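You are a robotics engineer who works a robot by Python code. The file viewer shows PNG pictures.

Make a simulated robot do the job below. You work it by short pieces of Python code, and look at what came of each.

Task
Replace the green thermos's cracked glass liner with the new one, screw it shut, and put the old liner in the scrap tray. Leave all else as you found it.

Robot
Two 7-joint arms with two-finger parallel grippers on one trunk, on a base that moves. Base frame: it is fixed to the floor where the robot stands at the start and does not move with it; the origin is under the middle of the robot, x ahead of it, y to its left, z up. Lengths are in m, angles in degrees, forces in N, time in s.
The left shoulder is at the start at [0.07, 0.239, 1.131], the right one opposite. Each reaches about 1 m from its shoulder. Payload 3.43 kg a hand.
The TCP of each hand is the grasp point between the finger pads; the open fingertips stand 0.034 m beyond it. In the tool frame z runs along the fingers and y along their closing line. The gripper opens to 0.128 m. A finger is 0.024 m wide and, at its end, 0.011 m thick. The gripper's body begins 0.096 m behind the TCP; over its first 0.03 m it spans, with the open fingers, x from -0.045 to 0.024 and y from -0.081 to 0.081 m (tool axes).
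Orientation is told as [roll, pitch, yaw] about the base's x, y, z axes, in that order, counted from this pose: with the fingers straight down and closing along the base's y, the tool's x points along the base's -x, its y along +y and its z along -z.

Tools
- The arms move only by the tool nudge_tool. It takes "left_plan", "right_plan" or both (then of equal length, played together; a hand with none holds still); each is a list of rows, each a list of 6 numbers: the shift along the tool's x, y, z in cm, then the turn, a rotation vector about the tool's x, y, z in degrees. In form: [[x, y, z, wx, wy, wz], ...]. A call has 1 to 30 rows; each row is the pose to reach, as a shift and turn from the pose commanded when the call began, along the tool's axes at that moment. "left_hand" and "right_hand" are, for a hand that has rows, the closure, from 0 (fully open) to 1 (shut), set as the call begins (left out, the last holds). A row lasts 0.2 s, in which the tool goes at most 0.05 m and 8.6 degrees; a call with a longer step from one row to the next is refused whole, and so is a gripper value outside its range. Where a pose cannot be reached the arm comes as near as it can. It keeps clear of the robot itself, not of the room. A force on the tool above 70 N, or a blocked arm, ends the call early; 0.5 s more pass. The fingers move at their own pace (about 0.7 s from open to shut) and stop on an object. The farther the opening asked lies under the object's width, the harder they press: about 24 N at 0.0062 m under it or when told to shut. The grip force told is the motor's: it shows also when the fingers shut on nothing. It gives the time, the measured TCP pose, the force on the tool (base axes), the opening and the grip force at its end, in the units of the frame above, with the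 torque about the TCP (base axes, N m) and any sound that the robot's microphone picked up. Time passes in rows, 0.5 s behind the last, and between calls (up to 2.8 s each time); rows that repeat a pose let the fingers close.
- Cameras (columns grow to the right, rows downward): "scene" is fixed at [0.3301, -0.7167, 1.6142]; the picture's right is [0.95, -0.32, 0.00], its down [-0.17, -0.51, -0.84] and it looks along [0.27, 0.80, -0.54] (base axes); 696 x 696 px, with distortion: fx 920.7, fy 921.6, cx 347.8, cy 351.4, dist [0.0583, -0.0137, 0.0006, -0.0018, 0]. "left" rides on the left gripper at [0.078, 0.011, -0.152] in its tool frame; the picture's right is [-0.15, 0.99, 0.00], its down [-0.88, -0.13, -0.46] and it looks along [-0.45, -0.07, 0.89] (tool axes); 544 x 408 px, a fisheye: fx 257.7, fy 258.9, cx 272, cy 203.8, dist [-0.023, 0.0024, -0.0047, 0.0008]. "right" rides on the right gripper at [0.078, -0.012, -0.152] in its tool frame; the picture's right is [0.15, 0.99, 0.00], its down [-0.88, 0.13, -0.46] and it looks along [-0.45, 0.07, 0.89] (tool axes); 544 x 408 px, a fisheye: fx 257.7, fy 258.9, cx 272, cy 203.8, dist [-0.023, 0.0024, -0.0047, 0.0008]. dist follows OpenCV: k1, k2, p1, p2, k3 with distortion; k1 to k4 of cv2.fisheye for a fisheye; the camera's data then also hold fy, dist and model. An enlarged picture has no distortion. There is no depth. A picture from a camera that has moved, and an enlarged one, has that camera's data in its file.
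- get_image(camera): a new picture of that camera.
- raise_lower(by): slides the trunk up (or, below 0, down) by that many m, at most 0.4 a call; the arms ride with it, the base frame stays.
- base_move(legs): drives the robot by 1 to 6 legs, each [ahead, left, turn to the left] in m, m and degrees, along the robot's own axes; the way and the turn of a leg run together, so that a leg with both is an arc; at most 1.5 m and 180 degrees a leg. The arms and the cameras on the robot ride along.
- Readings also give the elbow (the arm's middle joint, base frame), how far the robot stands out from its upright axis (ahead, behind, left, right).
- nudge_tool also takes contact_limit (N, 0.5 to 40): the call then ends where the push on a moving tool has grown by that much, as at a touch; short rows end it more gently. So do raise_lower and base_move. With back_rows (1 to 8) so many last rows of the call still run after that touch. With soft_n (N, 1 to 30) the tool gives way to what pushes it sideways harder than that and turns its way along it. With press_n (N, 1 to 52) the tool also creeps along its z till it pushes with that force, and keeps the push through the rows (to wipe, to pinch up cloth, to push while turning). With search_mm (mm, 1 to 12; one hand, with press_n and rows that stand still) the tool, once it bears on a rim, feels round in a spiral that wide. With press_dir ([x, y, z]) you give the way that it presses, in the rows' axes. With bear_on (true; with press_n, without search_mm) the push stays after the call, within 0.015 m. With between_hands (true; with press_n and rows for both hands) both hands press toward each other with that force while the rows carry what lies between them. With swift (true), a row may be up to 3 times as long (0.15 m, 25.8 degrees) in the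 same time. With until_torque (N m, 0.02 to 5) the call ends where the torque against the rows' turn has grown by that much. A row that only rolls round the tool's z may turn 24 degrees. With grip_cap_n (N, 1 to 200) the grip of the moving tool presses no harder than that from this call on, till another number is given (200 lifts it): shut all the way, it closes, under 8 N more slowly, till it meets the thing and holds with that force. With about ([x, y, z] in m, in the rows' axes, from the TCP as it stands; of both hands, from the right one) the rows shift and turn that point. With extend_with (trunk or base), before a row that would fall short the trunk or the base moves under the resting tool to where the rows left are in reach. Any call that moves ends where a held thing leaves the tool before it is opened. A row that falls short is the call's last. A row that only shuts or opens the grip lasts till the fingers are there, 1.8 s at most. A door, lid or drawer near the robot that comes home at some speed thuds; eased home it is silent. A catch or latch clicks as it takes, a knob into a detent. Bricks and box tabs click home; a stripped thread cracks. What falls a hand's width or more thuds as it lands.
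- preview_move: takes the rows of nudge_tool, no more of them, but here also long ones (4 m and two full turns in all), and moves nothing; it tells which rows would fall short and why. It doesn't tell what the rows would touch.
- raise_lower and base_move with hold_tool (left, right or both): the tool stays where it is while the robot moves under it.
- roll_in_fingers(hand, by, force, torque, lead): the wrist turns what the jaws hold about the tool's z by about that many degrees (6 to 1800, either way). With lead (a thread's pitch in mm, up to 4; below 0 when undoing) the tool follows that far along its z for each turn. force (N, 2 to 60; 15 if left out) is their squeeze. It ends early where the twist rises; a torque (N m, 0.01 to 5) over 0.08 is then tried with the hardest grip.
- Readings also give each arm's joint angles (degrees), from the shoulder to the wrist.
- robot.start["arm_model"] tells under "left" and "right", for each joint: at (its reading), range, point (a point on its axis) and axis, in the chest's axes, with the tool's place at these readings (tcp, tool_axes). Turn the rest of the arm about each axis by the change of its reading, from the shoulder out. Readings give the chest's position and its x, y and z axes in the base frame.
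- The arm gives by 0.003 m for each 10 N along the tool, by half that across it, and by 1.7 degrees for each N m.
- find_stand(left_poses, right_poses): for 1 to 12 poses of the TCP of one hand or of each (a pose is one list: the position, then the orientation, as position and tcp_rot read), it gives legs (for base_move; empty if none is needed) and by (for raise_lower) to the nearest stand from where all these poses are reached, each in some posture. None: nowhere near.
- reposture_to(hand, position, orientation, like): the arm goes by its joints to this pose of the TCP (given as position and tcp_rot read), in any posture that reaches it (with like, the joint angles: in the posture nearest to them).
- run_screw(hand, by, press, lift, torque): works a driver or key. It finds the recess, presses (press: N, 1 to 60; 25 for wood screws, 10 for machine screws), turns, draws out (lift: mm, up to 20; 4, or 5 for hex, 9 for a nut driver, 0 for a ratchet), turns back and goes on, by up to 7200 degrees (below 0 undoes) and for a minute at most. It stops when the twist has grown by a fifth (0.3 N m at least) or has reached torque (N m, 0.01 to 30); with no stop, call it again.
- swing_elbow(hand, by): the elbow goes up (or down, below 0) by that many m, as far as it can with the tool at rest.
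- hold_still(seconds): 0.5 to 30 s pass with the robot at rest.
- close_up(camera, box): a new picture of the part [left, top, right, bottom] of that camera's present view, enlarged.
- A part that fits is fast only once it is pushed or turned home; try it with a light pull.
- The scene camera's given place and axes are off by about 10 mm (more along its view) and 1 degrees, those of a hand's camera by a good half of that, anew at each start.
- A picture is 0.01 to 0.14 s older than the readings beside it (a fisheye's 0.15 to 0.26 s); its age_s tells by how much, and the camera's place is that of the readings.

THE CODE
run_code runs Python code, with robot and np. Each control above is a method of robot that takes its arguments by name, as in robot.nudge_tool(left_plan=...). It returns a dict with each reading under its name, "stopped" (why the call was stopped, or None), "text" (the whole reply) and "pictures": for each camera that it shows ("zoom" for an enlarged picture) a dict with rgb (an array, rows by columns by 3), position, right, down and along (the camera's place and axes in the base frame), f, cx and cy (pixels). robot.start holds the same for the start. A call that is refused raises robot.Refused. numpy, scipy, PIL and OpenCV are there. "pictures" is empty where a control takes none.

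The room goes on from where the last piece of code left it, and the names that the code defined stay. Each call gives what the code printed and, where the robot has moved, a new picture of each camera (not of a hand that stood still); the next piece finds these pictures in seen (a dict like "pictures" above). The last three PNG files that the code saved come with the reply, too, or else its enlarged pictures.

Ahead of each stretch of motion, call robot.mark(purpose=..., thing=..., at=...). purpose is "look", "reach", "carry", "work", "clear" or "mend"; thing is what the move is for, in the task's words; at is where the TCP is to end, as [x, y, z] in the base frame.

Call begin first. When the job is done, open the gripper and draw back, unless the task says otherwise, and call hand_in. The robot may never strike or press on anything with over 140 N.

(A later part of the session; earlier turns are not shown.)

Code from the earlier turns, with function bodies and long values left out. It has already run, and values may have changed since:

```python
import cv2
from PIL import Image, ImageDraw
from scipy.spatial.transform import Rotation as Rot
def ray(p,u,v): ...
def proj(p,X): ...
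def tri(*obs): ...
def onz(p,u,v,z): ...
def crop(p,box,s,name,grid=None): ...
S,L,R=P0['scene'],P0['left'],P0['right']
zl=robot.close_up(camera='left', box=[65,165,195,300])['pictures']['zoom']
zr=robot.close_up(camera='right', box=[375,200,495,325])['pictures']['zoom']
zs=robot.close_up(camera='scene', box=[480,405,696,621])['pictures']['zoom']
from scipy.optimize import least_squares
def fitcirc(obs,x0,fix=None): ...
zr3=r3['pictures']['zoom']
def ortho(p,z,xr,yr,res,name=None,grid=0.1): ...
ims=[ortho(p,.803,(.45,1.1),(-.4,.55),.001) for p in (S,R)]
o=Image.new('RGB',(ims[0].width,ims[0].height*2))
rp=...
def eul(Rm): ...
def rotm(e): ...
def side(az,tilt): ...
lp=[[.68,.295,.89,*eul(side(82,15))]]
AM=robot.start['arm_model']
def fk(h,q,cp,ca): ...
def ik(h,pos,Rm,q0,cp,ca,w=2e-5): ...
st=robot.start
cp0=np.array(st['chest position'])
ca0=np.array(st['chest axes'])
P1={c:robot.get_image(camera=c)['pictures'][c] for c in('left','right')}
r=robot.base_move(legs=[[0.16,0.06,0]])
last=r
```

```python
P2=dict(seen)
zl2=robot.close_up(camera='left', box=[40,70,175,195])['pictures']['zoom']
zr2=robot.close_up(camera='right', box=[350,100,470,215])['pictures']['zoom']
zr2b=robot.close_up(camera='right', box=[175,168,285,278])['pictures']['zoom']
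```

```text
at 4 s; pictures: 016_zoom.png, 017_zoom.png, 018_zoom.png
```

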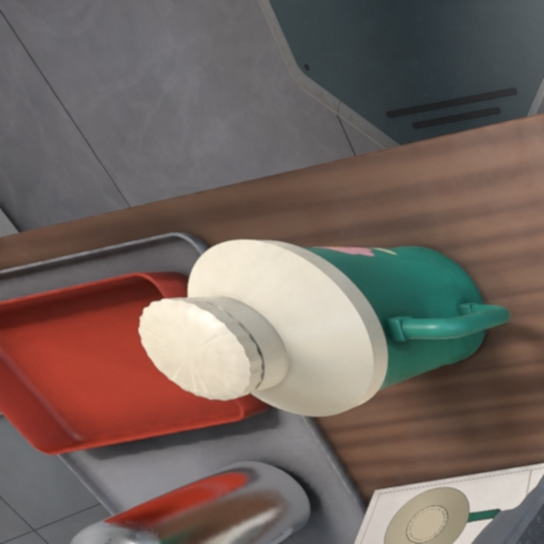

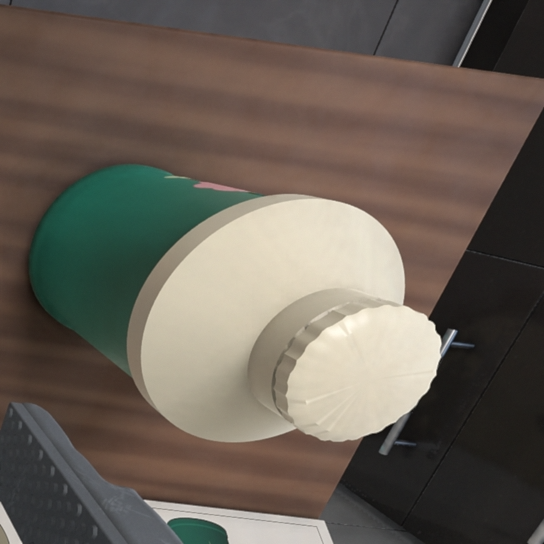

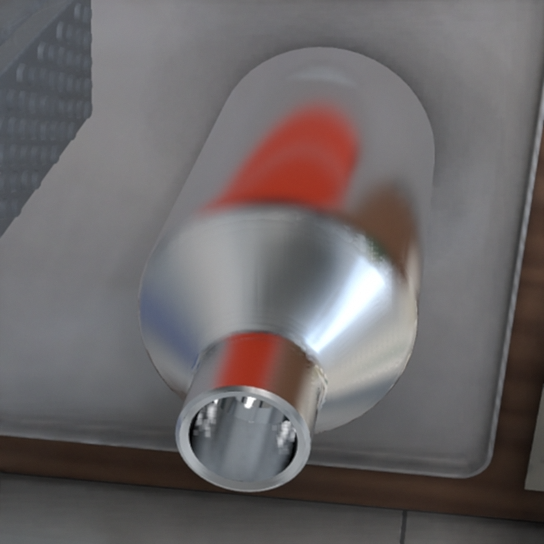

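```python
zs2=robot.close_up(camera='scene', box=[288,270,408,390])['pictures']['zoom']
zl2b=robot.close_up(camera='left', box=[185,230,255,300])['pictures']['zoom']
zr2c=robot.close_up(camera='right', box=[135,35,310,200])['pictures']['zoom']
```

```text
at 4 s; pictures: 019_zoom.png, 020_zoom.png, 021_zoom.png
```

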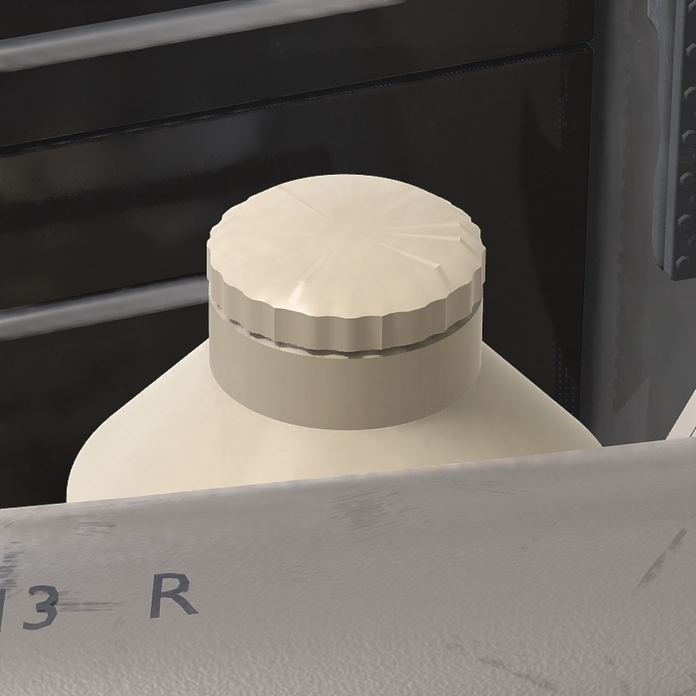

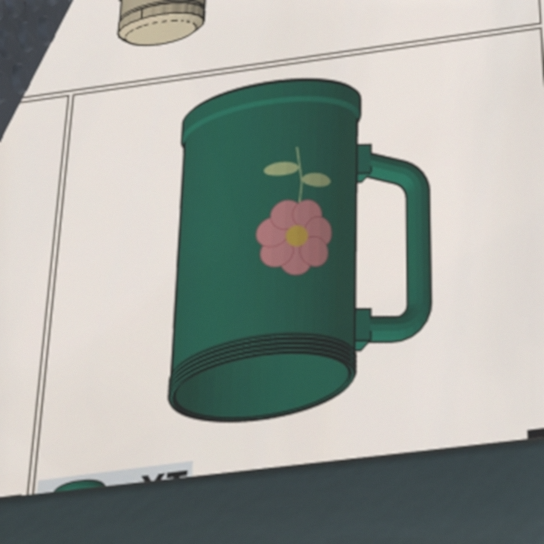

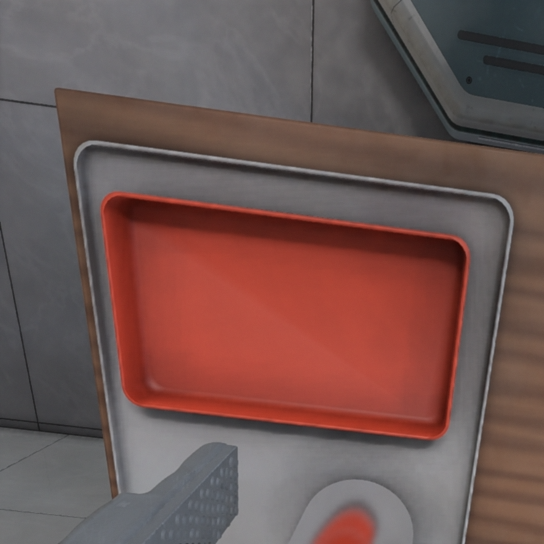

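```python
sk_l=(zl,[(140,235),(175,211),(215,205),(260,213),(310,232),(360,270),(123,265)])
sk_r=(zr,[(178,243),(215,226),(260,220),(300,226),(325,242),(335,265)])
sk_l2=(zl2,[(193,268),(215,246),(245,239),(285,248),(325,273),(355,310),(372,350),(370,385),(350,408),(315,416)])
sk_r2=(zr2,[(400,262),(375,217),(335,200),(290,200),(240,217),(195,250),(160,295),(141,345),(146,390),(175,427),(225,442)])
for ob in ([sk_l,sk_r,sk_l2,sk_r2],[sk_l2,sk_r2],[sk_l,sk_l2],[sk_r,sk_r2]): print('skirt',fitcirc(ob,[.66,.2,1.0,.05]))
print('cap centre',tri((zl2,193,347),(zr2,363,377)),tri((zl2,193,347),(zr2,363,377),(zs2,346,232)))
print('captop',fitcirc([(zl2,[(139,325),(148,305),(172,298),(205,310),(235,337),(250,370),(243,392),(215,400),(180,387),(152,360)]),(zr2,[(287,395),(297,363),(325,331),(365,310),(405,306),(432,322),(440,355),(425,392),(390,424),(345,441),(305,432)])],[.66,.2,1.05,.03]))
lt_s=(zs,[(340,73),(352,53),(390,44),(435,53),(465,72),(473,93),(455,114),(420,121),(375,113),(350,96)])
lt_r=(zr2b,[(176,432),(188,403),(215,388),(245,386),(285,400),(308,428),(309,455),(290,480),(250,492),(210,483),(185,460)])
print('liner top',fitcirc([lt_s,lt_r],[.85,-.08,1.02,.02]))
print('liner top',tri((zr2b,243,438),(P2['left'],31,247),(P1['left'],74,301),(L,57,331)))
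def sil(p,u,v,c):
    o,d=ray(p,u,v);t=((np.array(c[:2])-o[:2])@d[:2])/(d[:2]@d[:2]);q=o+t*d
    n=np.array([-d[1],d[0]]);n/=np.linalg.norm(n)
    return round(float((q[:2]-c[:2])@n),4),round(float(q[2]),4)
c=np.array([.665,.2])
print('body sil',[sil(zr2,*q,c) for q in[(160,170),(250,191),(65,327),(125,372)]],[sil(zl2,*q,c) for q in [(320,247),(400,247),(390,386),(440,369)]])
print('knob sil',[sil(zs2,*q,c) for q in[(209,340),(483,340),(206,260),(486,260)]])
print('liner sil',[sil(zr2b,*q,[.855,-.085]) for q in[(215,120),(160,237),(435,170),(421,290)]],[sil(zs,*q,[.855,-.085]) for q in[(205,310),(178,490),(518,340),(470,550)]])
print('handle low corner',tri((zl2,497,315),(P1['left'],206,187)))
for z in (.94,.95,.96): print(onz(zl2,398,329,z),onz(zl2,455,328,z))
for z in (.81,.815,.82): print('liner bot',fitcirc([(zr2b,[(235,88),(270,58),(320,46),(370,58),(410,88),(432,130)])],[.85,-.08,z,.05],{2:z}))
print('red rim corner',tri((zr2c,468,243),(zr3,437,172)),tri((zr2c,445,437),(zr3,409,312)),tri((zr2c,128,402),(zr3,129,288)))
print('table corner',tri((zr2c,55,88),(zr3,72,40)))
```

```text
skirt (array([0.6642, 0.1995, 0.9897, 0.0597]), 0.0009077217248098243)
skirt (array([0.6641, 0.1995, 0.991 , 0.0599]), 0.000609466706005273)
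skirt (array([0.6645, 0.1998, 0.99  , 0.0594]), 0.0007392467147846441)
skirt (array([0.6642, 0.2006, 0.9889, 0.0601]), 0.0007399249063719218)
cap centre (array([0.6631, 0.2001, 1.0521]), [0.001, 0.001]) (array([0.6574, 0.204 , 1.0539]), [0.0049, 0.008, 0.0124])
captop (array([0.6644, 0.1999, 1.052 , 0.029 ]), 0.0004525394089158749)
liner top (array([ 0.8316, -0.0864,  1.0404,  0.0211]), 0.005542110391323941)
liner top (array([ 0.8448, -0.0875,  1.0294]), [0.0025, 0.0045, 0.0021, 0.0032])
body sil [(0.0592, 0.8292), (0.0582, 0.9281), (-0.0561, 0.8337), (-0.0541, 0.9272)] [(-0.0562, 0.9318), (-0.0573, 0.8348), (0.0545, 0.9307), (0.0568, 0.855)]
knob sil [(0.05, 1.0305), (-0.0083, 1.0298), (0.0504, 1.0502), (-0.0086, 1.0494)]
liner sil [(-0.0564, 0.8306), (-0.0556, 0.9365), (0.0505, 0.8181), (0.0488, 0.9242)] [(0.0758, 0.9169), (0.0758, 0.8306), (-0.0274, 0.9309), (-0.0271, 0.832)]
handle low corner (array([0.6785, 0.2919, 0.8578]), [0.0024, 0.0024])
[0.6744 0.2459 0.94  ] [0.6804 0.2919 0.94  ]
[0.6741 0.2529 0.95  ] [0.6799 0.2977 0.95  ]
[0.6737 0.2599 0.96  ] [0.6794 0.3035 0.96  ]
liner bot (array([ 0.8519, -0.0877,  0.81  ,  0.0517]), 0.00019427829452848405)
liner bot (array([ 0.8494, -0.0873,  0.815 ,  0.0512]), 0.00019238289653302813)
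liner bot (array([ 0.8469, -0.0869,  0.82  ,  0.0507]), 0.00019048749853767922)
red rim corner (array([ 0.5964, -0.0268,  0.8402]), [0.0011, 0.0011]) (array([ 0.7405, -0.0219,  0.8407]), [0.0001, 0.0001]) (array([ 0.7501, -0.2791,  0.8407]), [0.0007, 0.0007])
table corner (array([ 0.5435, -0.3316,  0.796 ]), [0.0007, 0.0007])
at 4 s; pictures: none, as the robot has not moved
```

```python
cmd={h:(np.array(last[h+'_position']),rotm(last[h+'_tcp_rot'])) for h in('left','right')}
def meas(h,r=None):
    r=r or last; return np.array(r[h+'_position']),rotm(r[h+'_tcp_rot'])
def rows_of(h,poses):
    p0,R0=cmd[h];out=[];prev=np.zeros(3)
    for p,Rm in poses:
        rv=Rot.from_matrix(R0.T@Rm).as_rotvec(degrees=True);n=np.linalg.norm(rv)
        if n>1e-6:
            alt=rv*(n-360)/n
            if np.linalg.norm(alt-prev)<np.linalg.norm(rv-prev): rv=alt
        prev=rv;out.append([round(float(v),4) for v in np.r_[100*R0.T@(np.array(p)-p0),rv]])
    return out
def ease(n,a=0.25):
    t=(np.arange(n)+.5)/n;v=np.minimum(1,np.minimum(t,1-t)/a+.15);return np.cumsum(v)/v.sum()
def poly(pts,s,rad=0.03):
    pts=[np.array(p,float) for p in pts];d=[pts[0]]
    for a,b,c in zip(pts,pts[1:],pts[2:]):
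        r1=min(rad,np.linalg.norm(b-a)/2);r2=min(rad,np.linalg.norm(c-b)/2)
        A=b+(a-b)/np.linalg.norm(a-b)*r1;C=b+(c-b)/np.linalg.norm(c-b)*r2
        d+=[(1-t)**2*A+2*t*(1-t)*b+t*t*C for t in np.linspace(0,1,12)]
    d=np.array(d+[pts[-1]]);l=np.r_[0,np.cumsum(np.linalg.norm(np.diff(d,axis=0),axis=1)+1e-12)]
    return np.stack([np.interp(np.array(s)*l[-1],l,d[:,i]) for i in range(3)],1)
def slerp(R0,R1,s):
    rv=Rot.from_matrix(R1@R0.T).as_rotvec();return [Rot.from_rotvec(rv*t).as_matrix()@R0 for t in s]
def show(r,hs=('left','right')):
    print('t',r['time'],'stopped',r['stopped'])
    for h in hs: print(' ',h,r[h+'_position'],r[h+'_tcp_rot'],'F',r[h+'_contact_force'],'T',r[h+'_wrist_torque'],'w',r[h+'_grip_width'],r[h+'_gripper_force'],'q',r[h+'_joint angles'])
    std=('time','left_','right_','trunk travel','robot x','stands out','chest')
    known=('position','tcp_rot','contact_force','wrist_torque','grip_width','gripper_force','joint angles','elbow')
    for ln in r['text'].split('\n'):
        if not ln.startswith(std) or (ln.startswith(('left_','right_')) and ln.split(':')[0].split('_',1)[1] not in known): print('  >',ln)
def go(left=None,right=None,quiet=False,**kw):
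    global last
    a={}
    if left is not None:a['left_plan']=rows_of('left',left)
    if right is not None:a['right_plan']=rows_of('right',right)
    r=robot.nudge_tool(**a,**kw);last=r
    for h,ps in(('left',left),('right',right)):
        if ps is not None:
            cmd[h]=meas(h,r) if (r['stopped'] or 'press_n' in kw or 'soft_n' in kw) else (np.array(ps[-1][0],float),ps[-1][1])
    if not quiet: show(r)
    return r
C=np.array([.6645,.200])
RL=side(100,12); Lc=np.array([*C,.882])
s=ease(30,.15)
lpath=list(zip(poly([cmd['left'][0],Lc-RL[:,2]*.23+[0,0,.02],Lc-RL[:,2]*.16],s,.06),slerp(cmd['left'][1],RL,np.minimum(1,s/.85))))
rpath=list(zip(poly([cmd['right'][0],[C[0],C[1]-.02,1.16],[*C,1.115]],s,.04),[rotm([0,0,-200*t]) for t in s]))
print(robot.preview_move(left_plan=rows_of('left',lpath),right_plan=rows_of('right',rpath))['text'])
```

```text
every row is in reach
at 4 s; pictures: scene
```

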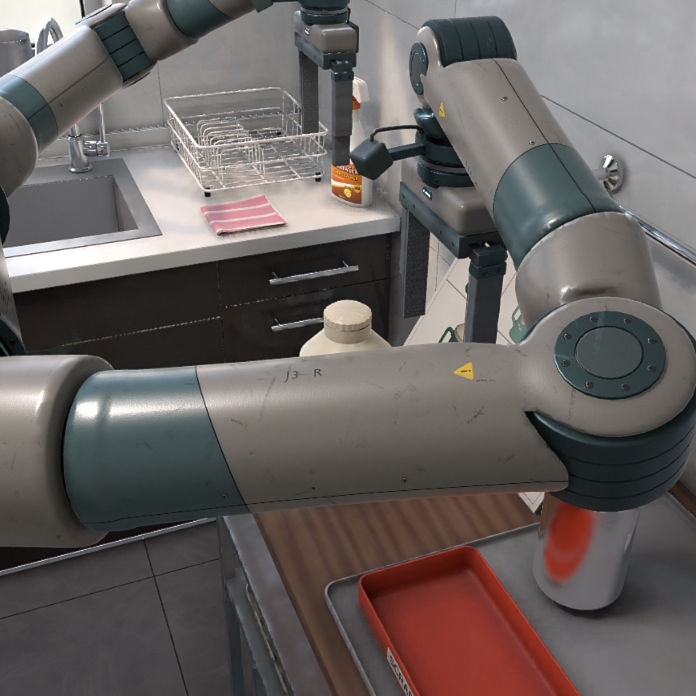

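```python
robot.mark(purpose='reach',thing='green thermos',at=[0.6645,0.2,1.06])
r=go(left=lpath,right=rpath,left_hand=0,right_hand=0.35)
zl3=robot.close_up(camera='left', box=[150,0,400,240])['pictures']['zoom']
zr3_=robot.close_up(camera='right', box=[180,70,360,250])['pictures']['zoom']
```

```text
t 11.6 stopped None
  left [0.6362, 0.3533, 0.9155] [-1.0, 78.2, 99.1] F [0.6, 0.3, 0.1] T [-0.03, 0.0, 0.0] w 0.1282 0.0 q [16.8, 71.1, -42.9, 103.8, 154.8, -50.6, 75.2]
  right [0.664, 0.1995, 1.1163] [0.3, 0.1, 160.2] F [-1.4, -0.1, -0.2] T [-0.04, 0.02, 0.01] w 0.0835 0.2 q [118.4, -2.4, -105.5, 92.1, -61.2, 74.3, 106.4]
  > left joints allow a turn about the tool's z of: [280.0, -100.0]
  > right joints allow a turn about the tool's z of: [90.0, -280.0]
at 12 s; pictures: scene, right, left, 025_zoom.png, 026_zoom.png
```

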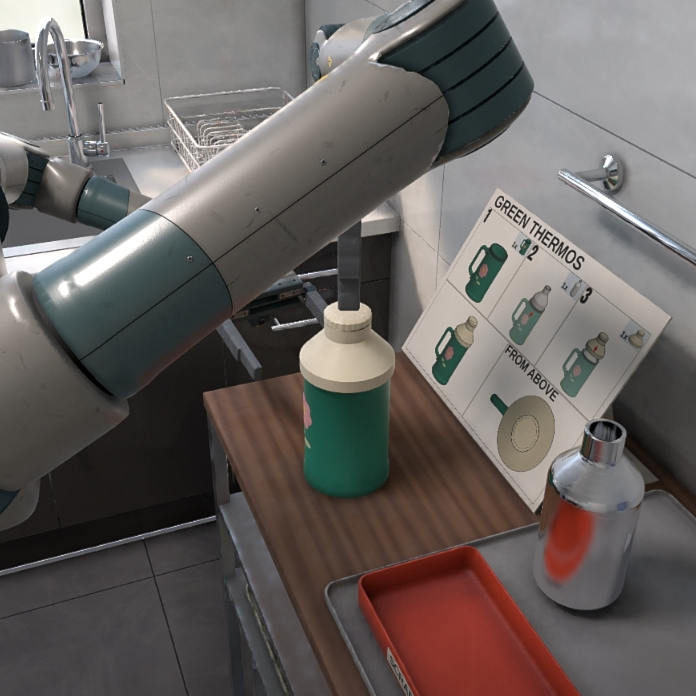

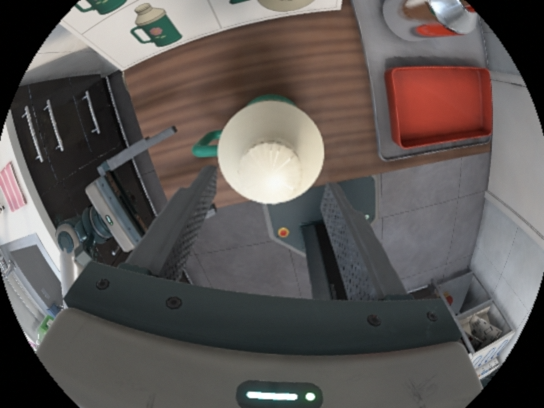

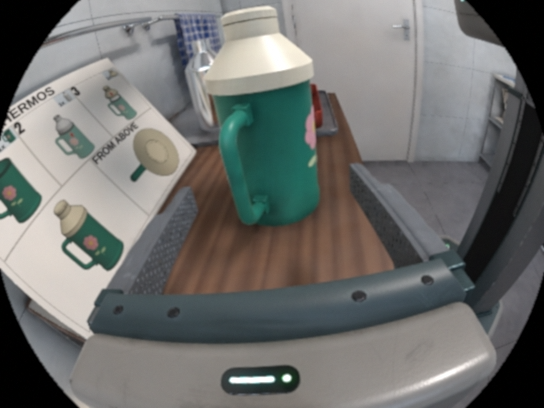

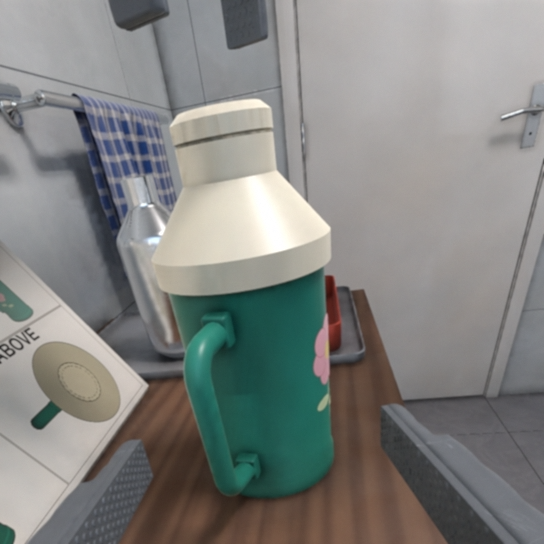

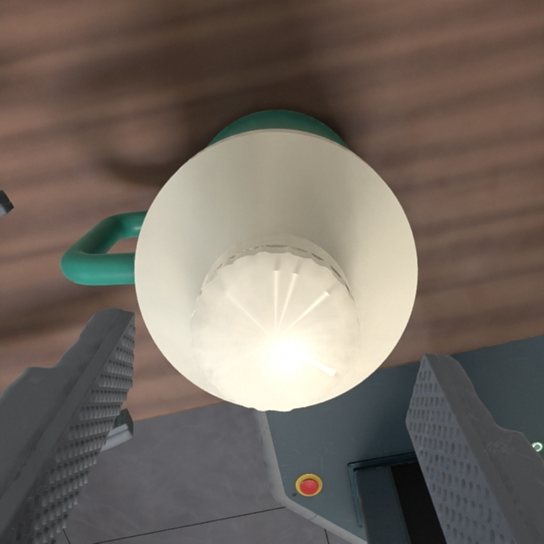

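```python
P3=dict(seen)
print(last['text'])
sk_r3=(zr3_,[(135,262),(146,210),(180,167),(225,141),(280,132),(335,144),(380,177),(408,220),(418,270),(408,320),(380,365),(340,393),(210,392),(170,358),(145,315)])
print(fitcirc([sk_r3],[.66,.2,.99,.06],{2:.99}),fitcirc([sk_r3,sk_r2,sk_r],[.66,.2,.99,.06]))
print('L sil',[sil(zl3,*q,C) for q in[(171,297),(183,350),(325,272),(331,420),(152,260),(331,228),(177,165),(274,150)]])
# finger tips as a check on the camera mounts
def tipchk(h,p,w):
    pos,Rm=meas(h)
    for sy in(-1,1):
        print(h,sy,proj(p,[pos+Rm@np.array([x,sy*w/2,.034]) for x in(.012,-.012)]).round(1).tolist())
tipchk('left',zl3,.1282);tipchk('right',zr3_,.0835)
print('handle',onz(zr3_,61,264,.945),onz(zr3_,130,268,.95))
zs3=robot.close_up(camera='scene', box=[240,285,460,505])['pictures']['zoom']
```

```text
time: 11.6
left_position: [0.6362, 0.3533, 0.9155]
left_tcp_rot: [-1.0, 78.2, 99.1]
left_contact_force: [0.6, 0.3, 0.1]
left_wrist_torque: [-0.03, 0.0, 0.0]
left_grip_width: 0.1282
left_gripper_force: 0.0
left_joint angles: [16.8, 71.1, -42.9, 103.8, 154.8, -50.6, 75.2]
left_elbow: [0.2975, 0.6966, 1.0875]
right_position: [0.664, 0.1995, 1.1163]
right_tcp_rot: [0.3, 0.1, 160.2]
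right_contact_force: [-1.4, -0.1, -0.2]
right_wrist_torque: [-0.04, 0.02, 0.01]
right_grip_width: 0.0835
right_gripper_force: 0.2
right_joint angles: [118.4, -2.4, -105.5, 92.1, -61.2, 74.3, 106.4]
right_elbow: [0.6099, -0.1291, 1.4269]
left joints allow a turn about the tool's z of: [280.0, -100.0]
right joints allow a turn about the tool's z of: [90.0, -280.0]
trunk travel left (down, up): [-0.713, 0.227]
robot x, y, heading: [0.1634, 0.057, 0.2]
stands out: [0.6, 0.299, 0.72, 0.299]
chest position: [0.1667, 0.0634, 1.233]
chest axes: [[1.0, 0.0013, -0.0033], [-0.0013, 1.0, -0.0023], [0.0033, 0.0023, 1.0]]
(array([0.6632, 0.1989, 0.99  , 0.0592]), 0.0004424389553131181) (array([0.6633, 0.1991, 0.99  , 0.0595]), 0.000762071905615285)
L sil [(0.0539, 0.9627), (0.0562, 0.9254), (-0.0548, 0.961), (-0.0547, 0.8414), (0.059, 0.9869), (-0.0597, 0.9862), (0.0293, 1.031), (-0.0286, 1.0293)]
left -1 [[142.9, 438.1], [155.3, 476.8]]
left 1 [[384.1, 404.2], [384.2, 446.4]]
right -1 [[136.3, 310.6], [132.3, 385.8]]
right 1 [[421.2, 350.6], [402.4, 421.8]]
handle [0.6801 0.302  0.945 ] [0.6727 0.2685 0.95  ]
at 12 s; pictures: 028_zoom.png
```

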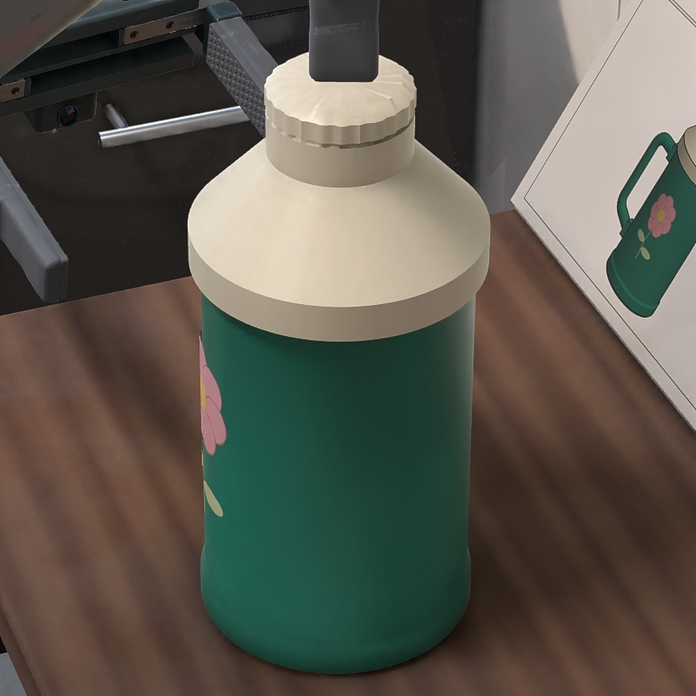

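```python
C=np.array([.6638,.1994]);Lc=np.array([*C,.882])
s=ease(9,.35)
# the measured poses differ a little from my tracked commands: re-base on the measured ones
for h in('left','right'): cmd[h]=meas(h)
lp_=list(zip(poly([cmd['left'][0],Lc-RL[:,2]*.018],s),slerp(cmd['left'][1],RL,s)))
rp_=list(zip(poly([cmd['right'][0],[*C,1.061]],s),slerp(cmd['right'][1],rotm([0,0,-200]),s)))
r=go(left=lp_,right=rp_)
if not r['stopped'] and np.linalg.norm(r['left_contact_force'])<4 and np.linalg.norm(r['right_contact_force'])<4:
    r=go(left=[cmd['left']],left_hand=1)
```

```text
t 13.9 stopped None
  left [0.6595, 0.217, 0.8862] [1.4, 77.9, 101.3] F [-0.5, 0.1, 0.2] T [0.04, -0.03, 0.03] w 0.1282 0.1 q [22.5, 55.8, -47.6, 108.2, 133.4, -38.6, 93.4]
  right [0.6638, 0.1984, 1.0593] [-0.2, 0.0, 159.9] F [-0.1, 0.5, -0.2] T [-0.01, -0.02, -0.04] w 0.0835 0.1 q [114.8, -3.1, -108.9, 94.4, -65.5, 69.4, 109.3]
  > left joints allow a turn about the tool's z of: [280.0, -100.0]
  > right joints allow a turn about the tool's z of: [80.0, -280.0]
t 14.8 stopped None
  left [0.6594, 0.2167, 0.8864] [1.4, 77.9, 101.4] F [0.6, -0.9, 0.8] T [0.04, -0.03, -0.01] w 0.1116 23.7 q [22.4, 55.8, -47.5, 108.3, 133.4, -38.6, 93.4]
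  right [0.6641, 0.1981, 1.0595] [-0.2, 0.0, 159.7] F [0.0, -0.4, 0.5] T [0.01, 0.02, 0.01] w 0.0835 0.1 q [114.8, -3.1, -108.9, 94.4, -65.5, 69.3, 109.3]
  > left_mean force: [0.01, 0.24, 0.46]
  > right_mean force: [-0.04, 0.13, 0.05]
  > left joints allow a turn about the tool's z of: [280.0, -100.0]
at 15 s; pictures: scene, right, left
```

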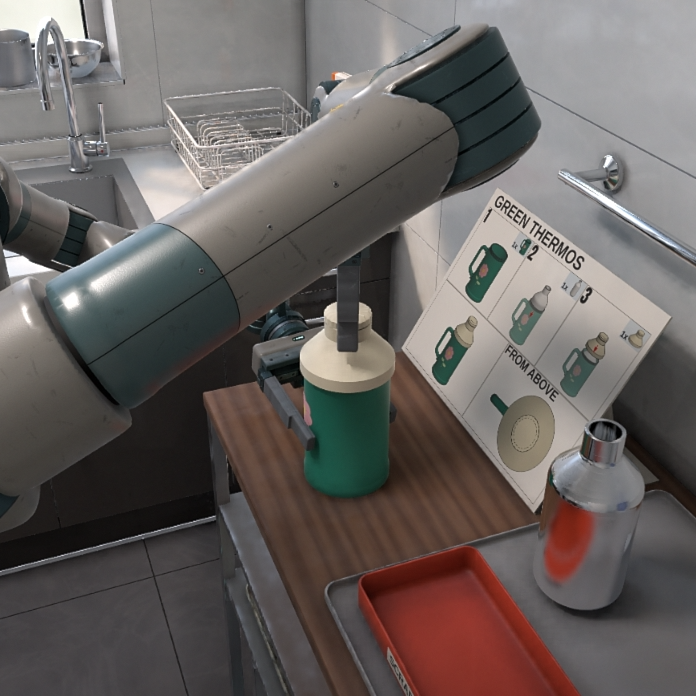

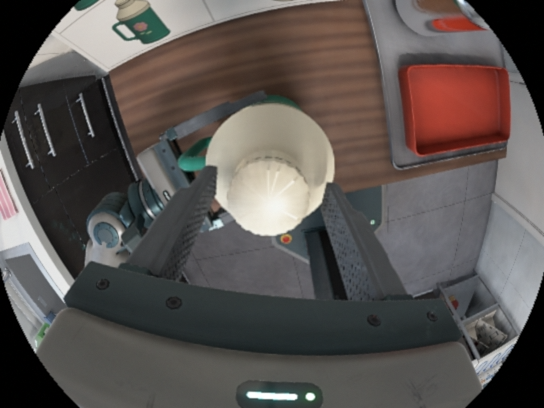

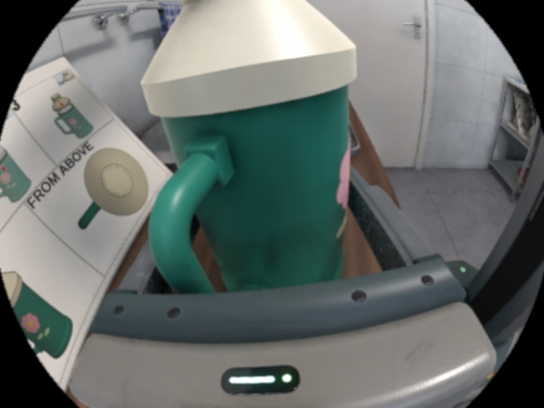

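```python
P4=dict(seen)
zr4=robot.close_up(camera='right', box=[180,70,360,250])['pictures']['zoom']
zs4=robot.close_up(camera='scene', box=[240,285,460,505])['pictures']['zoom']
zl4=robot.close_up(camera='left', box=[130,0,370,200])['pictures']['zoom']
def edgefit(p,x0,fix=(2,),arc=(0,360),win=6,n=90,sign=0,draw=None,mind=3):
    """refine a level circle [x,y,z,r] against the picture's edges"""
    from scipy.ndimage import map_coordinates,gaussian_filter
    im=np.stack([gaussian_filter(p['rgb'][...,k].astype(float),.8) for k in range(3)],-1);x=np.array(x0,float)
    for it in range(2):
        a=np.radians(np.linspace(*arc,n));e=np.stack([np.cos(a),np.sin(a),0*a],1)
        uv=proj(p,x[:3]+e*x[3]);uv2=proj(p,x[:3]+e*(x[3]+.001));tg=np.gradient(uv,axis=0);nr=np.stack([-tg[:,1],tg[:,0]],1);nr/=np.linalg.norm(nr,axis=1)[:,None];nr*=np.sign(((uv2-uv)*nr).sum(1))[:,None]
        pts=[]
        for q,m in zip(uv,nr):
            t=np.arange(-win,win+.01,.25);Q=q+t[:,None]*m
            if Q.min()<1 or Q[:,0].max()>im.shape[1]-2 or Q[:,1].max()>im.shape[0]-2: continue
            g=np.stack([np.gradient(map_coordinates(im[...,k],[Q[:,1],Q[:,0]],order=1))*4 for k in range(3)],1)
            sc=np.linalg.norm(g,axis=1) if sign==0 else sign*g.sum(1)/1.7
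            i=sc.argmax()
            if sc[i]>mind and 0<i<len(t)-1: pts.append(Q[i])
        W=np.array([onz(p,*q,x[2])[:2] for q in pts]);free=[i for i in(0,1,3) if i not in fix]
        def f(v):
            y=x.copy();y[free]=v;return np.linalg.norm(W-y[:2],axis=1)-y[3]
        sres=least_squares(f,x[free],loss='cauchy',f_scale=.0003);x[free]=sres.x
    if draw:
        I=Image.fromarray(p['rgb']);d=ImageDraw.Draw(I)
        for q in proj(p,x[:3]+e*x[3]): d.ellipse([q[0]-1,q[1]-1,q[0]+1,q[1]+1],fill='red')
        I.save(draw)
    return x,round(float(np.median(np.abs(sres.fun))),5),len(pts)
print(edgefit(zr3_,[.6632,.1989,.99,.0592]),edgefit(zr4,[.6632,.1989,.99,.0592]))
def shift(a,b,box):
    A=cv2.cvtColor(a['rgb'],cv2.COLOR_RGB2GRAY)[box[1]:box[3],box[0]:box[2]].astype(np.float32);B=cv2.cvtColor(b['rgb'],cv2.COLOR_RGB2GRAY).astype(np.float32)
    W=np.array([[1,0,box[0]],[0,1,box[1]]],np.float32)
    cc,W=cv2.findTransformECC(A,B,W,cv2.MOTION_TRANSLATION);return W[:,2]-box[:2],cc
print(shift(zs3,zs4,[180,230,500,350]))
```

```text
(array([0.663 , 0.1993, 0.99  , 0.0596]), 0.00012, 90) (array([0.6648, 0.2012, 0.99  , 0.0596]), 0.00016, 71)
(array([0.9623, 0.5429]), 0.9419417125857423)
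at 15 s; pictures: 032_zoom.png, 033_zoom.png, 034_zoom.png
```

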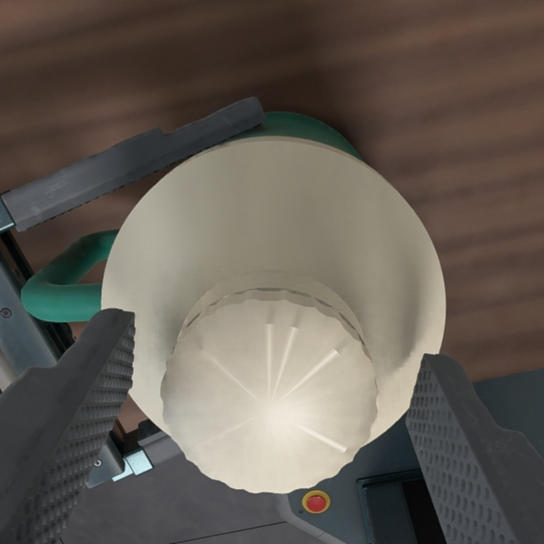

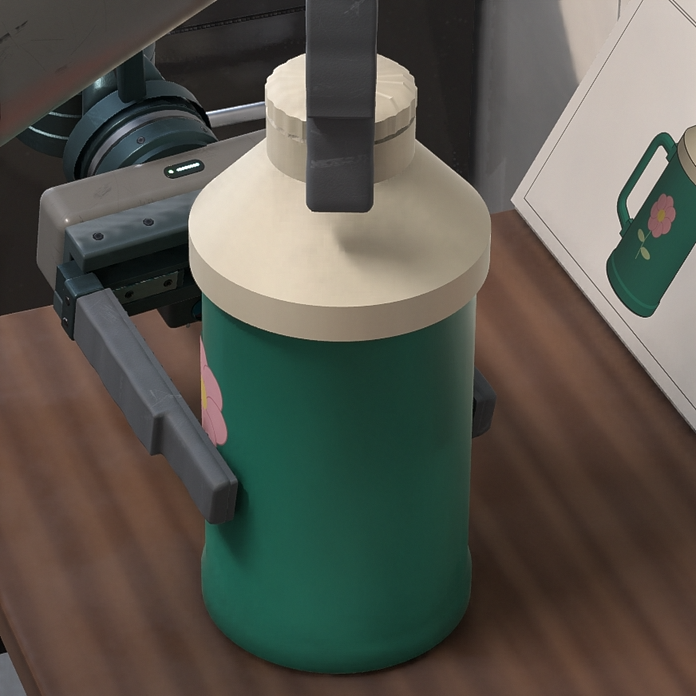

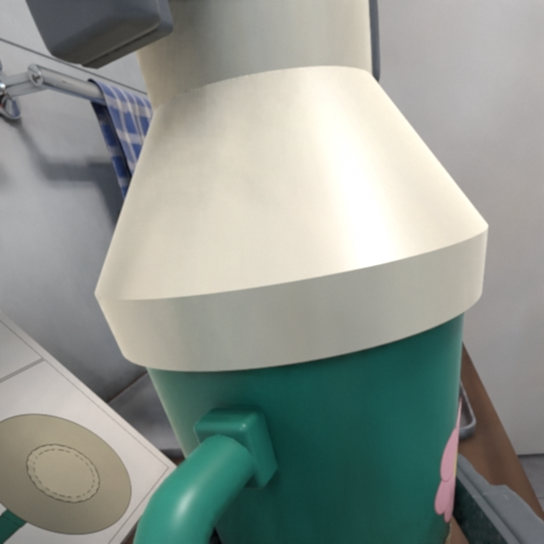

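```python
print(edgefit(zr4,[.6645,.2005,1.05,.0285],win=8))
cmd['right']=(np.array([.6643,.1999,1.0597]),rotm([0,0,-200]))
robot.mark(purpose='work',thing='green thermos',at=[0.6645,0.2015,1.06])
A=np.array([.6646,.2015,1.060]); yaw=-200.
r=go(right=[(A,rotm([0,0,yaw]))]*4,right_hand=1)
if np.linalg.norm(r['right_contact_force'])<10:
    r=go(right=[(A,rotm([0,0,yaw+d])) for d in(2,5,8)]); yaw+=8
zr5=robot.close_up(camera='right', box=[180,70,360,250])['pictures']['zoom']
```

```text
(array([0.664 , 0.2017, 1.05  , 0.029 ]), 0.00029, 86)
t 15.9 stopped None
  left [0.6592, 0.2169, 0.8864] [1.7, 78.0, 101.6] F [0.7, 0.1, 0.9] T [-0.06, -0.06, -0.05] w 0.1116 23.5 q [22.3, 55.8, -47.4, 108.2, 133.6, -38.7, 93.2]
  right [0.6639, 0.2004, 1.06] [-0.1, 0.0, 159.7] F [-0.2, -1.2, 0.0] T [0.02, 0.0, 0.04] w 0.0576 24.0 q [114.7, -3.4, -108.8, 94.0, -65.3, 69.6, 109.2]
  > left_mean force: [0.38, -0.67, 0.21]
  > right_mean force: [-0.16, -1.27, 0.1]
  > right joints allow a turn about the tool's z of: [80.0, -280.0]
t 16.9 stopped None
  left [0.6596, 0.2173, 0.8865] [1.6, 78.3, 102.4] F [0.0, 3.2, -0.1] T [-0.08, -0.03, 0.39] w 0.1116 24.1 q [22.0, 56.0, -47.3, 108.7, 133.5, -37.8, 93.4]
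  right [0.6643, 0.2008, 1.0597] [-0.1, 0.0, 166.9] F [0.1, -1.4, -0.5] T [0.04, -0.01, -0.4] w 0.0576 23.9 q [114.0, -3.2, -107.9, 93.9, -66.2, 70.6, 102.3]
  > right joints allow a turn about the tool's z of: [90.0, -270.0]
at 17 s; pictures: scene, right, 037_zoom.png
```

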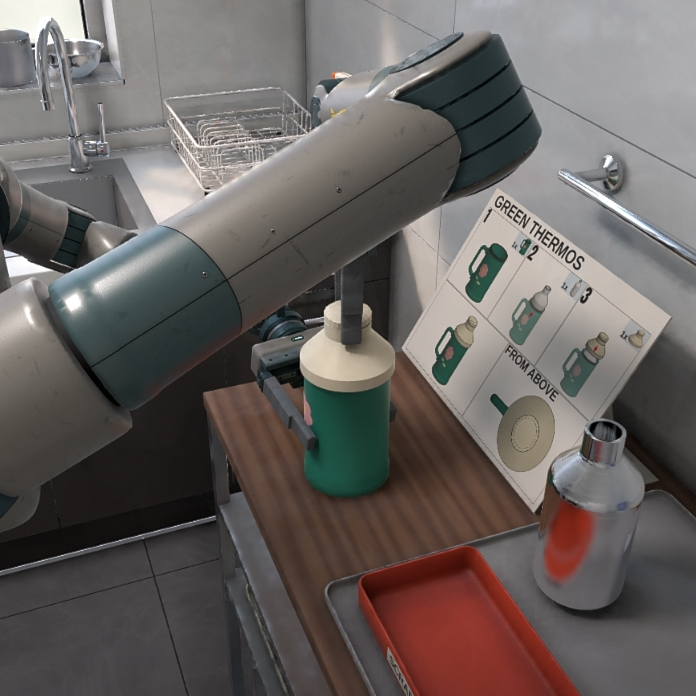

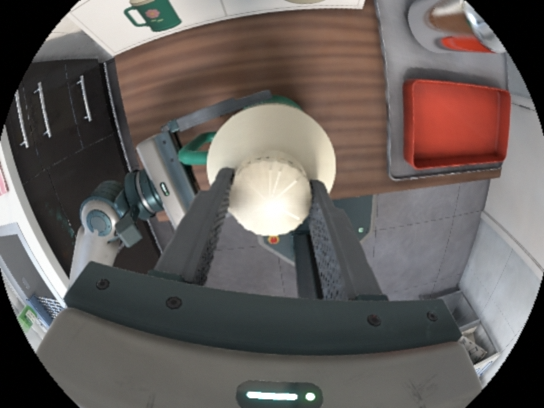

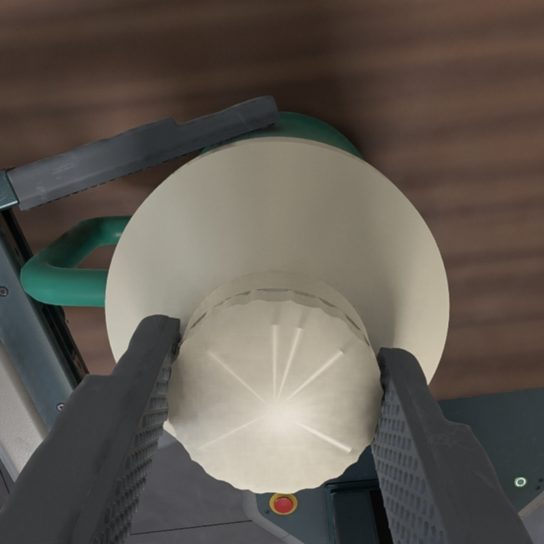

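```python
def turn(to,lead=3.,step=18,dp=(0,0,0),**kw):
    global yaw,A
    n=int(np.ceil(abs(to-yaw)/step))+1;s=ease(n,.2) if n>3 else np.arange(1,n+1)/n
    B=A+np.array(dp)+[0,0,(to-yaw)/360*lead/1000]
    r=go(right=[(A+(B-A)*t,rotm([0,0,yaw+(to-yaw)*t])) for t in s],**kw)
    if not r['stopped']: yaw=to;A=B
    return r
r=turn(-160,step=12)
if abs(r['right_wrist_torque'][2])<.7 and not r['stopped']:
    r=turn(-20)
zr6=robot.close_up(camera='right', box=[180,70,360,250])['pictures']['zoom']
zl6=robot.close_up(camera='left', box=[130,0,370,200])['pictures']['zoom']
```

```text
t 18.3 stopped None
  left [0.6593, 0.2168, 0.8865] [2.4, 77.9, 102.6] F [0.8, 1.3, 0.8] T [0.0, -0.03, 0.09] w 0.1116 24.1 q [22.5, 55.9, -47.6, 108.4, 133.4, -38.4, 93.7]
  right [0.6659, 0.2005, 1.0612] [-0.2, -0.2, -160.4] F [-1.4, -1.0, 1.1] T [-0.17, 0.11, -0.01] w 0.0576 23.9 q [110.6, -2.1, -103.9, 93.7, -69.6, 74.7, 71.0]
  > right joints allow a turn about the tool's z of: [120.0, -240.0]
t 20.6 stopped None
  left [0.6594, 0.2167, 0.8864] [1.5, 78.0, 101.6] F [2.1, 0.6, 0.2] T [0.11, 0.13, -0.04] w 0.1116 24.4 q [22.3, 55.8, -47.5, 108.3, 133.4, -38.4, 93.4]
  right [0.6641, 0.2005, 1.062] [-0.1, 0.2, -20.3] F [-1.5, -0.6, 0.6] T [-0.27, -0.02, -0.05] w 0.0576 23.8 q [101.0, -0.8, -92.5, 93.8, -79.2, 86.6, -65.5]
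  > right joints allow a turn about the tool's z of: [260.0, -100.0]
at 21 s; pictures: scene, right, 041_zoom.png, 042_zoom.png
```

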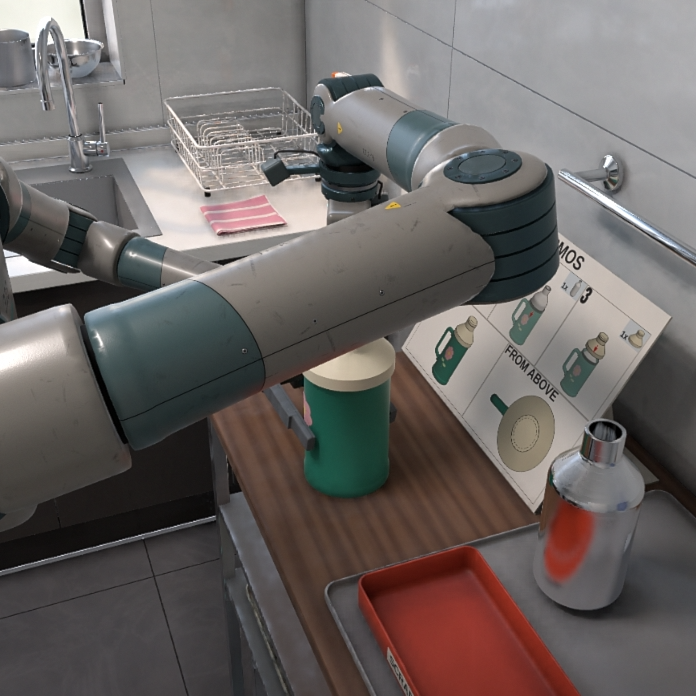

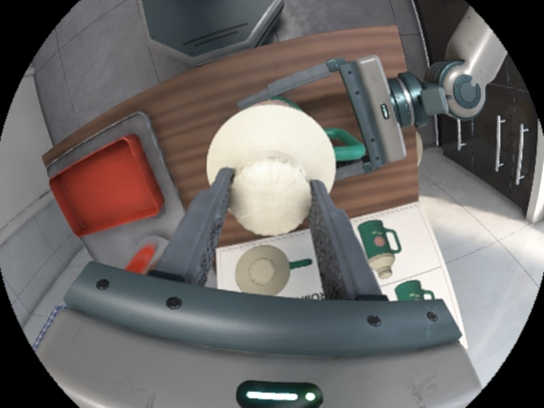

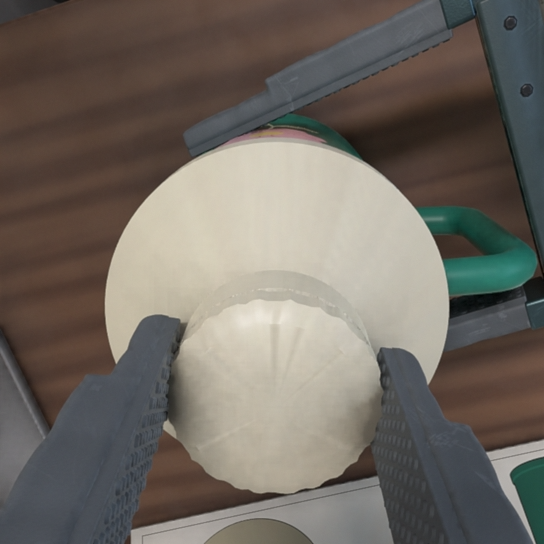

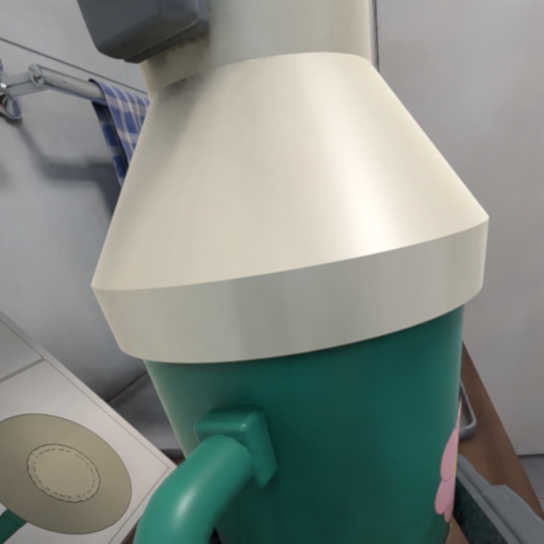

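```python
def oncyl(p,u,v,c,rad):
    o,d=ray(p,u,v);oc=o[:2]-c[:2];a=d[:2]@d[:2];b=oc@d[:2];t=(-b-np.sqrt(b*b-a*(oc@oc-rad*rad)))/a;return o+t*d
def skirt_z(p,cols=(200,300,400)):
    out=[]
    for u in cols:
        col=p['rgb'][:,u-2:u+3,0].astype(float).mean(1);g=-np.gradient(col);g[:150]=0;g[400:]=0;i=g.argmax();v=(g[i-2:i+3]*np.arange(i-2,i+3)).sum()/g[i-2:i+3].sum()
        out.append(round(float(oncyl(zl4,u,v,np.array([.6643,.2005]),.0596)[2]),4))
    return out
print(skirt_z(zl4),skirt_z(zl6))
r=turn(70,lead=4,dp=(0,0,.0017))
z=robot.close_up(camera='left', box=[130,0,370,200])['pictures']['zoom'];print(skirt_z(z),shift(zl4,z,[170,395,300,520]))
```

```text
[0.9678, 0.9677, 0.9677] [0.9698, 0.9697, 0.9697]
t 22.3 stopped None
  left [0.6593, 0.2168, 0.8864] [1.7, 78.2, 101.6] F [0.5, 0.7, -0.6] T [-0.05, 0.0, 0.07] w 0.1116 24.4 q [22.2, 55.8, -47.5, 108.3, 133.5, -38.5, 93.3]
  right [0.6639, 0.2001, 1.0627] [-0.1, 0.0, 69.6] F [0.3, -1.3, -5.3] T [-0.22, 0.03, -0.03] w 0.0576 23.8 q [97.5, -0.8, -88.2, 94.1, -82.7, 91.1, -154.5]
  > right joints allow a turn about the tool's z of: [350.0, -10.0]
[0.9708, 0.9707, 0.9707] (array([ 0.1154, -0.1338]), 0.999088277740895)
at 22 s; pictures: scene, right, 045_zoom.png
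```

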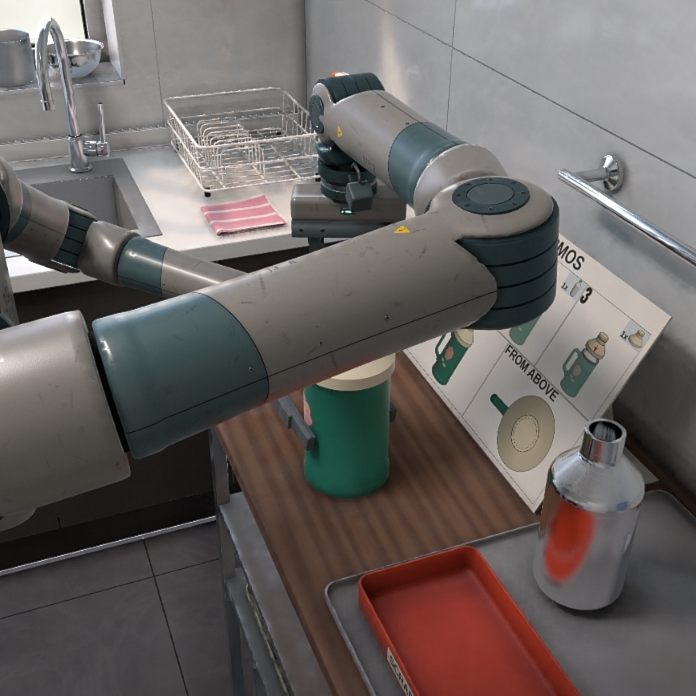

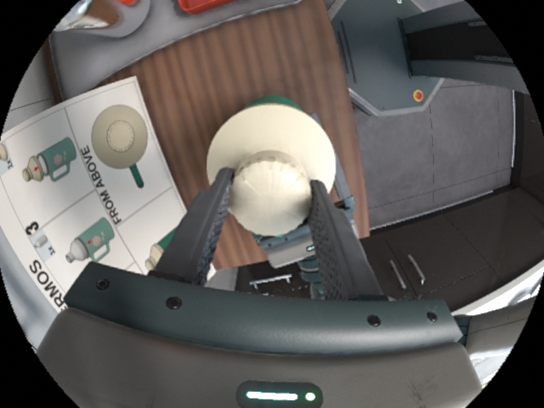

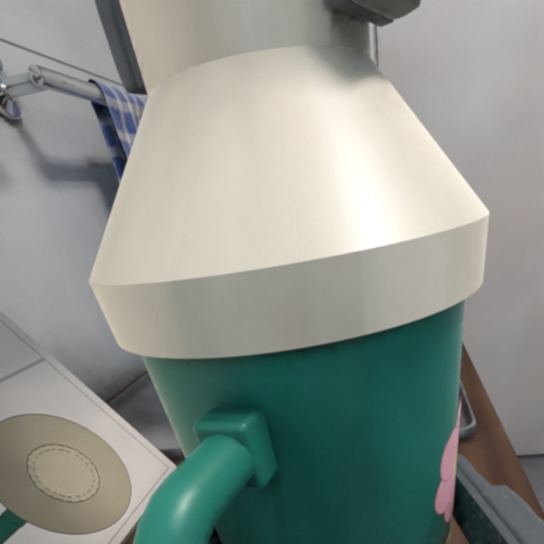

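```python
undone=270
def rewind(to,z,opening=.073):
    global yaw,A
    n=int(np.ceil(abs(to-yaw)/19))+1;s=ease(n,.2);B=np.array([A[0],A[1],z])
    r=go(right=[(A,rotm([0,0,yaw]))]+[(A+(B-A)*t,rotm([0,0,yaw+(to-yaw)*t])) for t in s],right_hand=1-opening/.128,quiet=True)
    assert not r['stopped'],r['text']
    yaw=to;A=B
    return go(right=[(A,rotm([0,0,yaw]))],right_hand=1)
r=rewind(-200,1.063)
r=turn(70,lead=4,dp=(0,0,.0017))
z=robot.close_up(camera='left', box=[130,0,370,200])['pictures']['zoom'];print(skirt_z(z),shift(zl4,z,[170,395,300,520]));undone+=270
```

```text
t 27.9 stopped None
  left [0.6592, 0.2168, 0.8864] [1.5, 78.1, 101.5] F [0.3, 2.2, -0.2] T [0.12, 0.04, 0.08] w 0.1116 23.3 q [22.3, 55.7, -47.5, 108.2, 133.4, -38.6, 93.2]
  right [0.6643, 0.2, 1.0629] [0.1, -0.1, 159.6] F [0.1, -0.8, 0.7] T [-0.25, 0.04, -0.02] w 0.0573 24.0 q [113.4, -2.8, -106.9, 93.8, -66.7, 71.6, 109.8]
  > left_mean force: [0.24, 1.18, 0.38]
  > right_mean force: [-0.14, -1.39, 0.32]
  > right joints allow a turn about the tool's z of: [80.0, -280.0]
t 31.6 stopped None
  left [0.6595, 0.2169, 0.8865] [2.3, 78.2, 102.4] F [1.9, 1.5, 0.7] T [-0.13, -0.03, 0.06] w 0.1116 24.2 q [22.2, 55.7, -47.4, 108.2, 133.6, -38.6, 93.2]
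  right [0.6634, 0.2006, 1.0673] [0.1, 0.1, 69.7] F [-1.1, -1.4, -5.6] T [-0.24, 0.07, -0.09] w 0.0573 24.2 q [97.4, -0.8, -87.5, 93.7, -82.6, 92.0, -154.8]
  > right joints allow a turn about the tool's z of: [350.0, -10.0]
[0.9739, 0.9738, 0.9738] (array([-0.0403, -0.36  ]), 0.9981380149971653)
at 32 s; pictures: scene, right, 050_zoom.png
```

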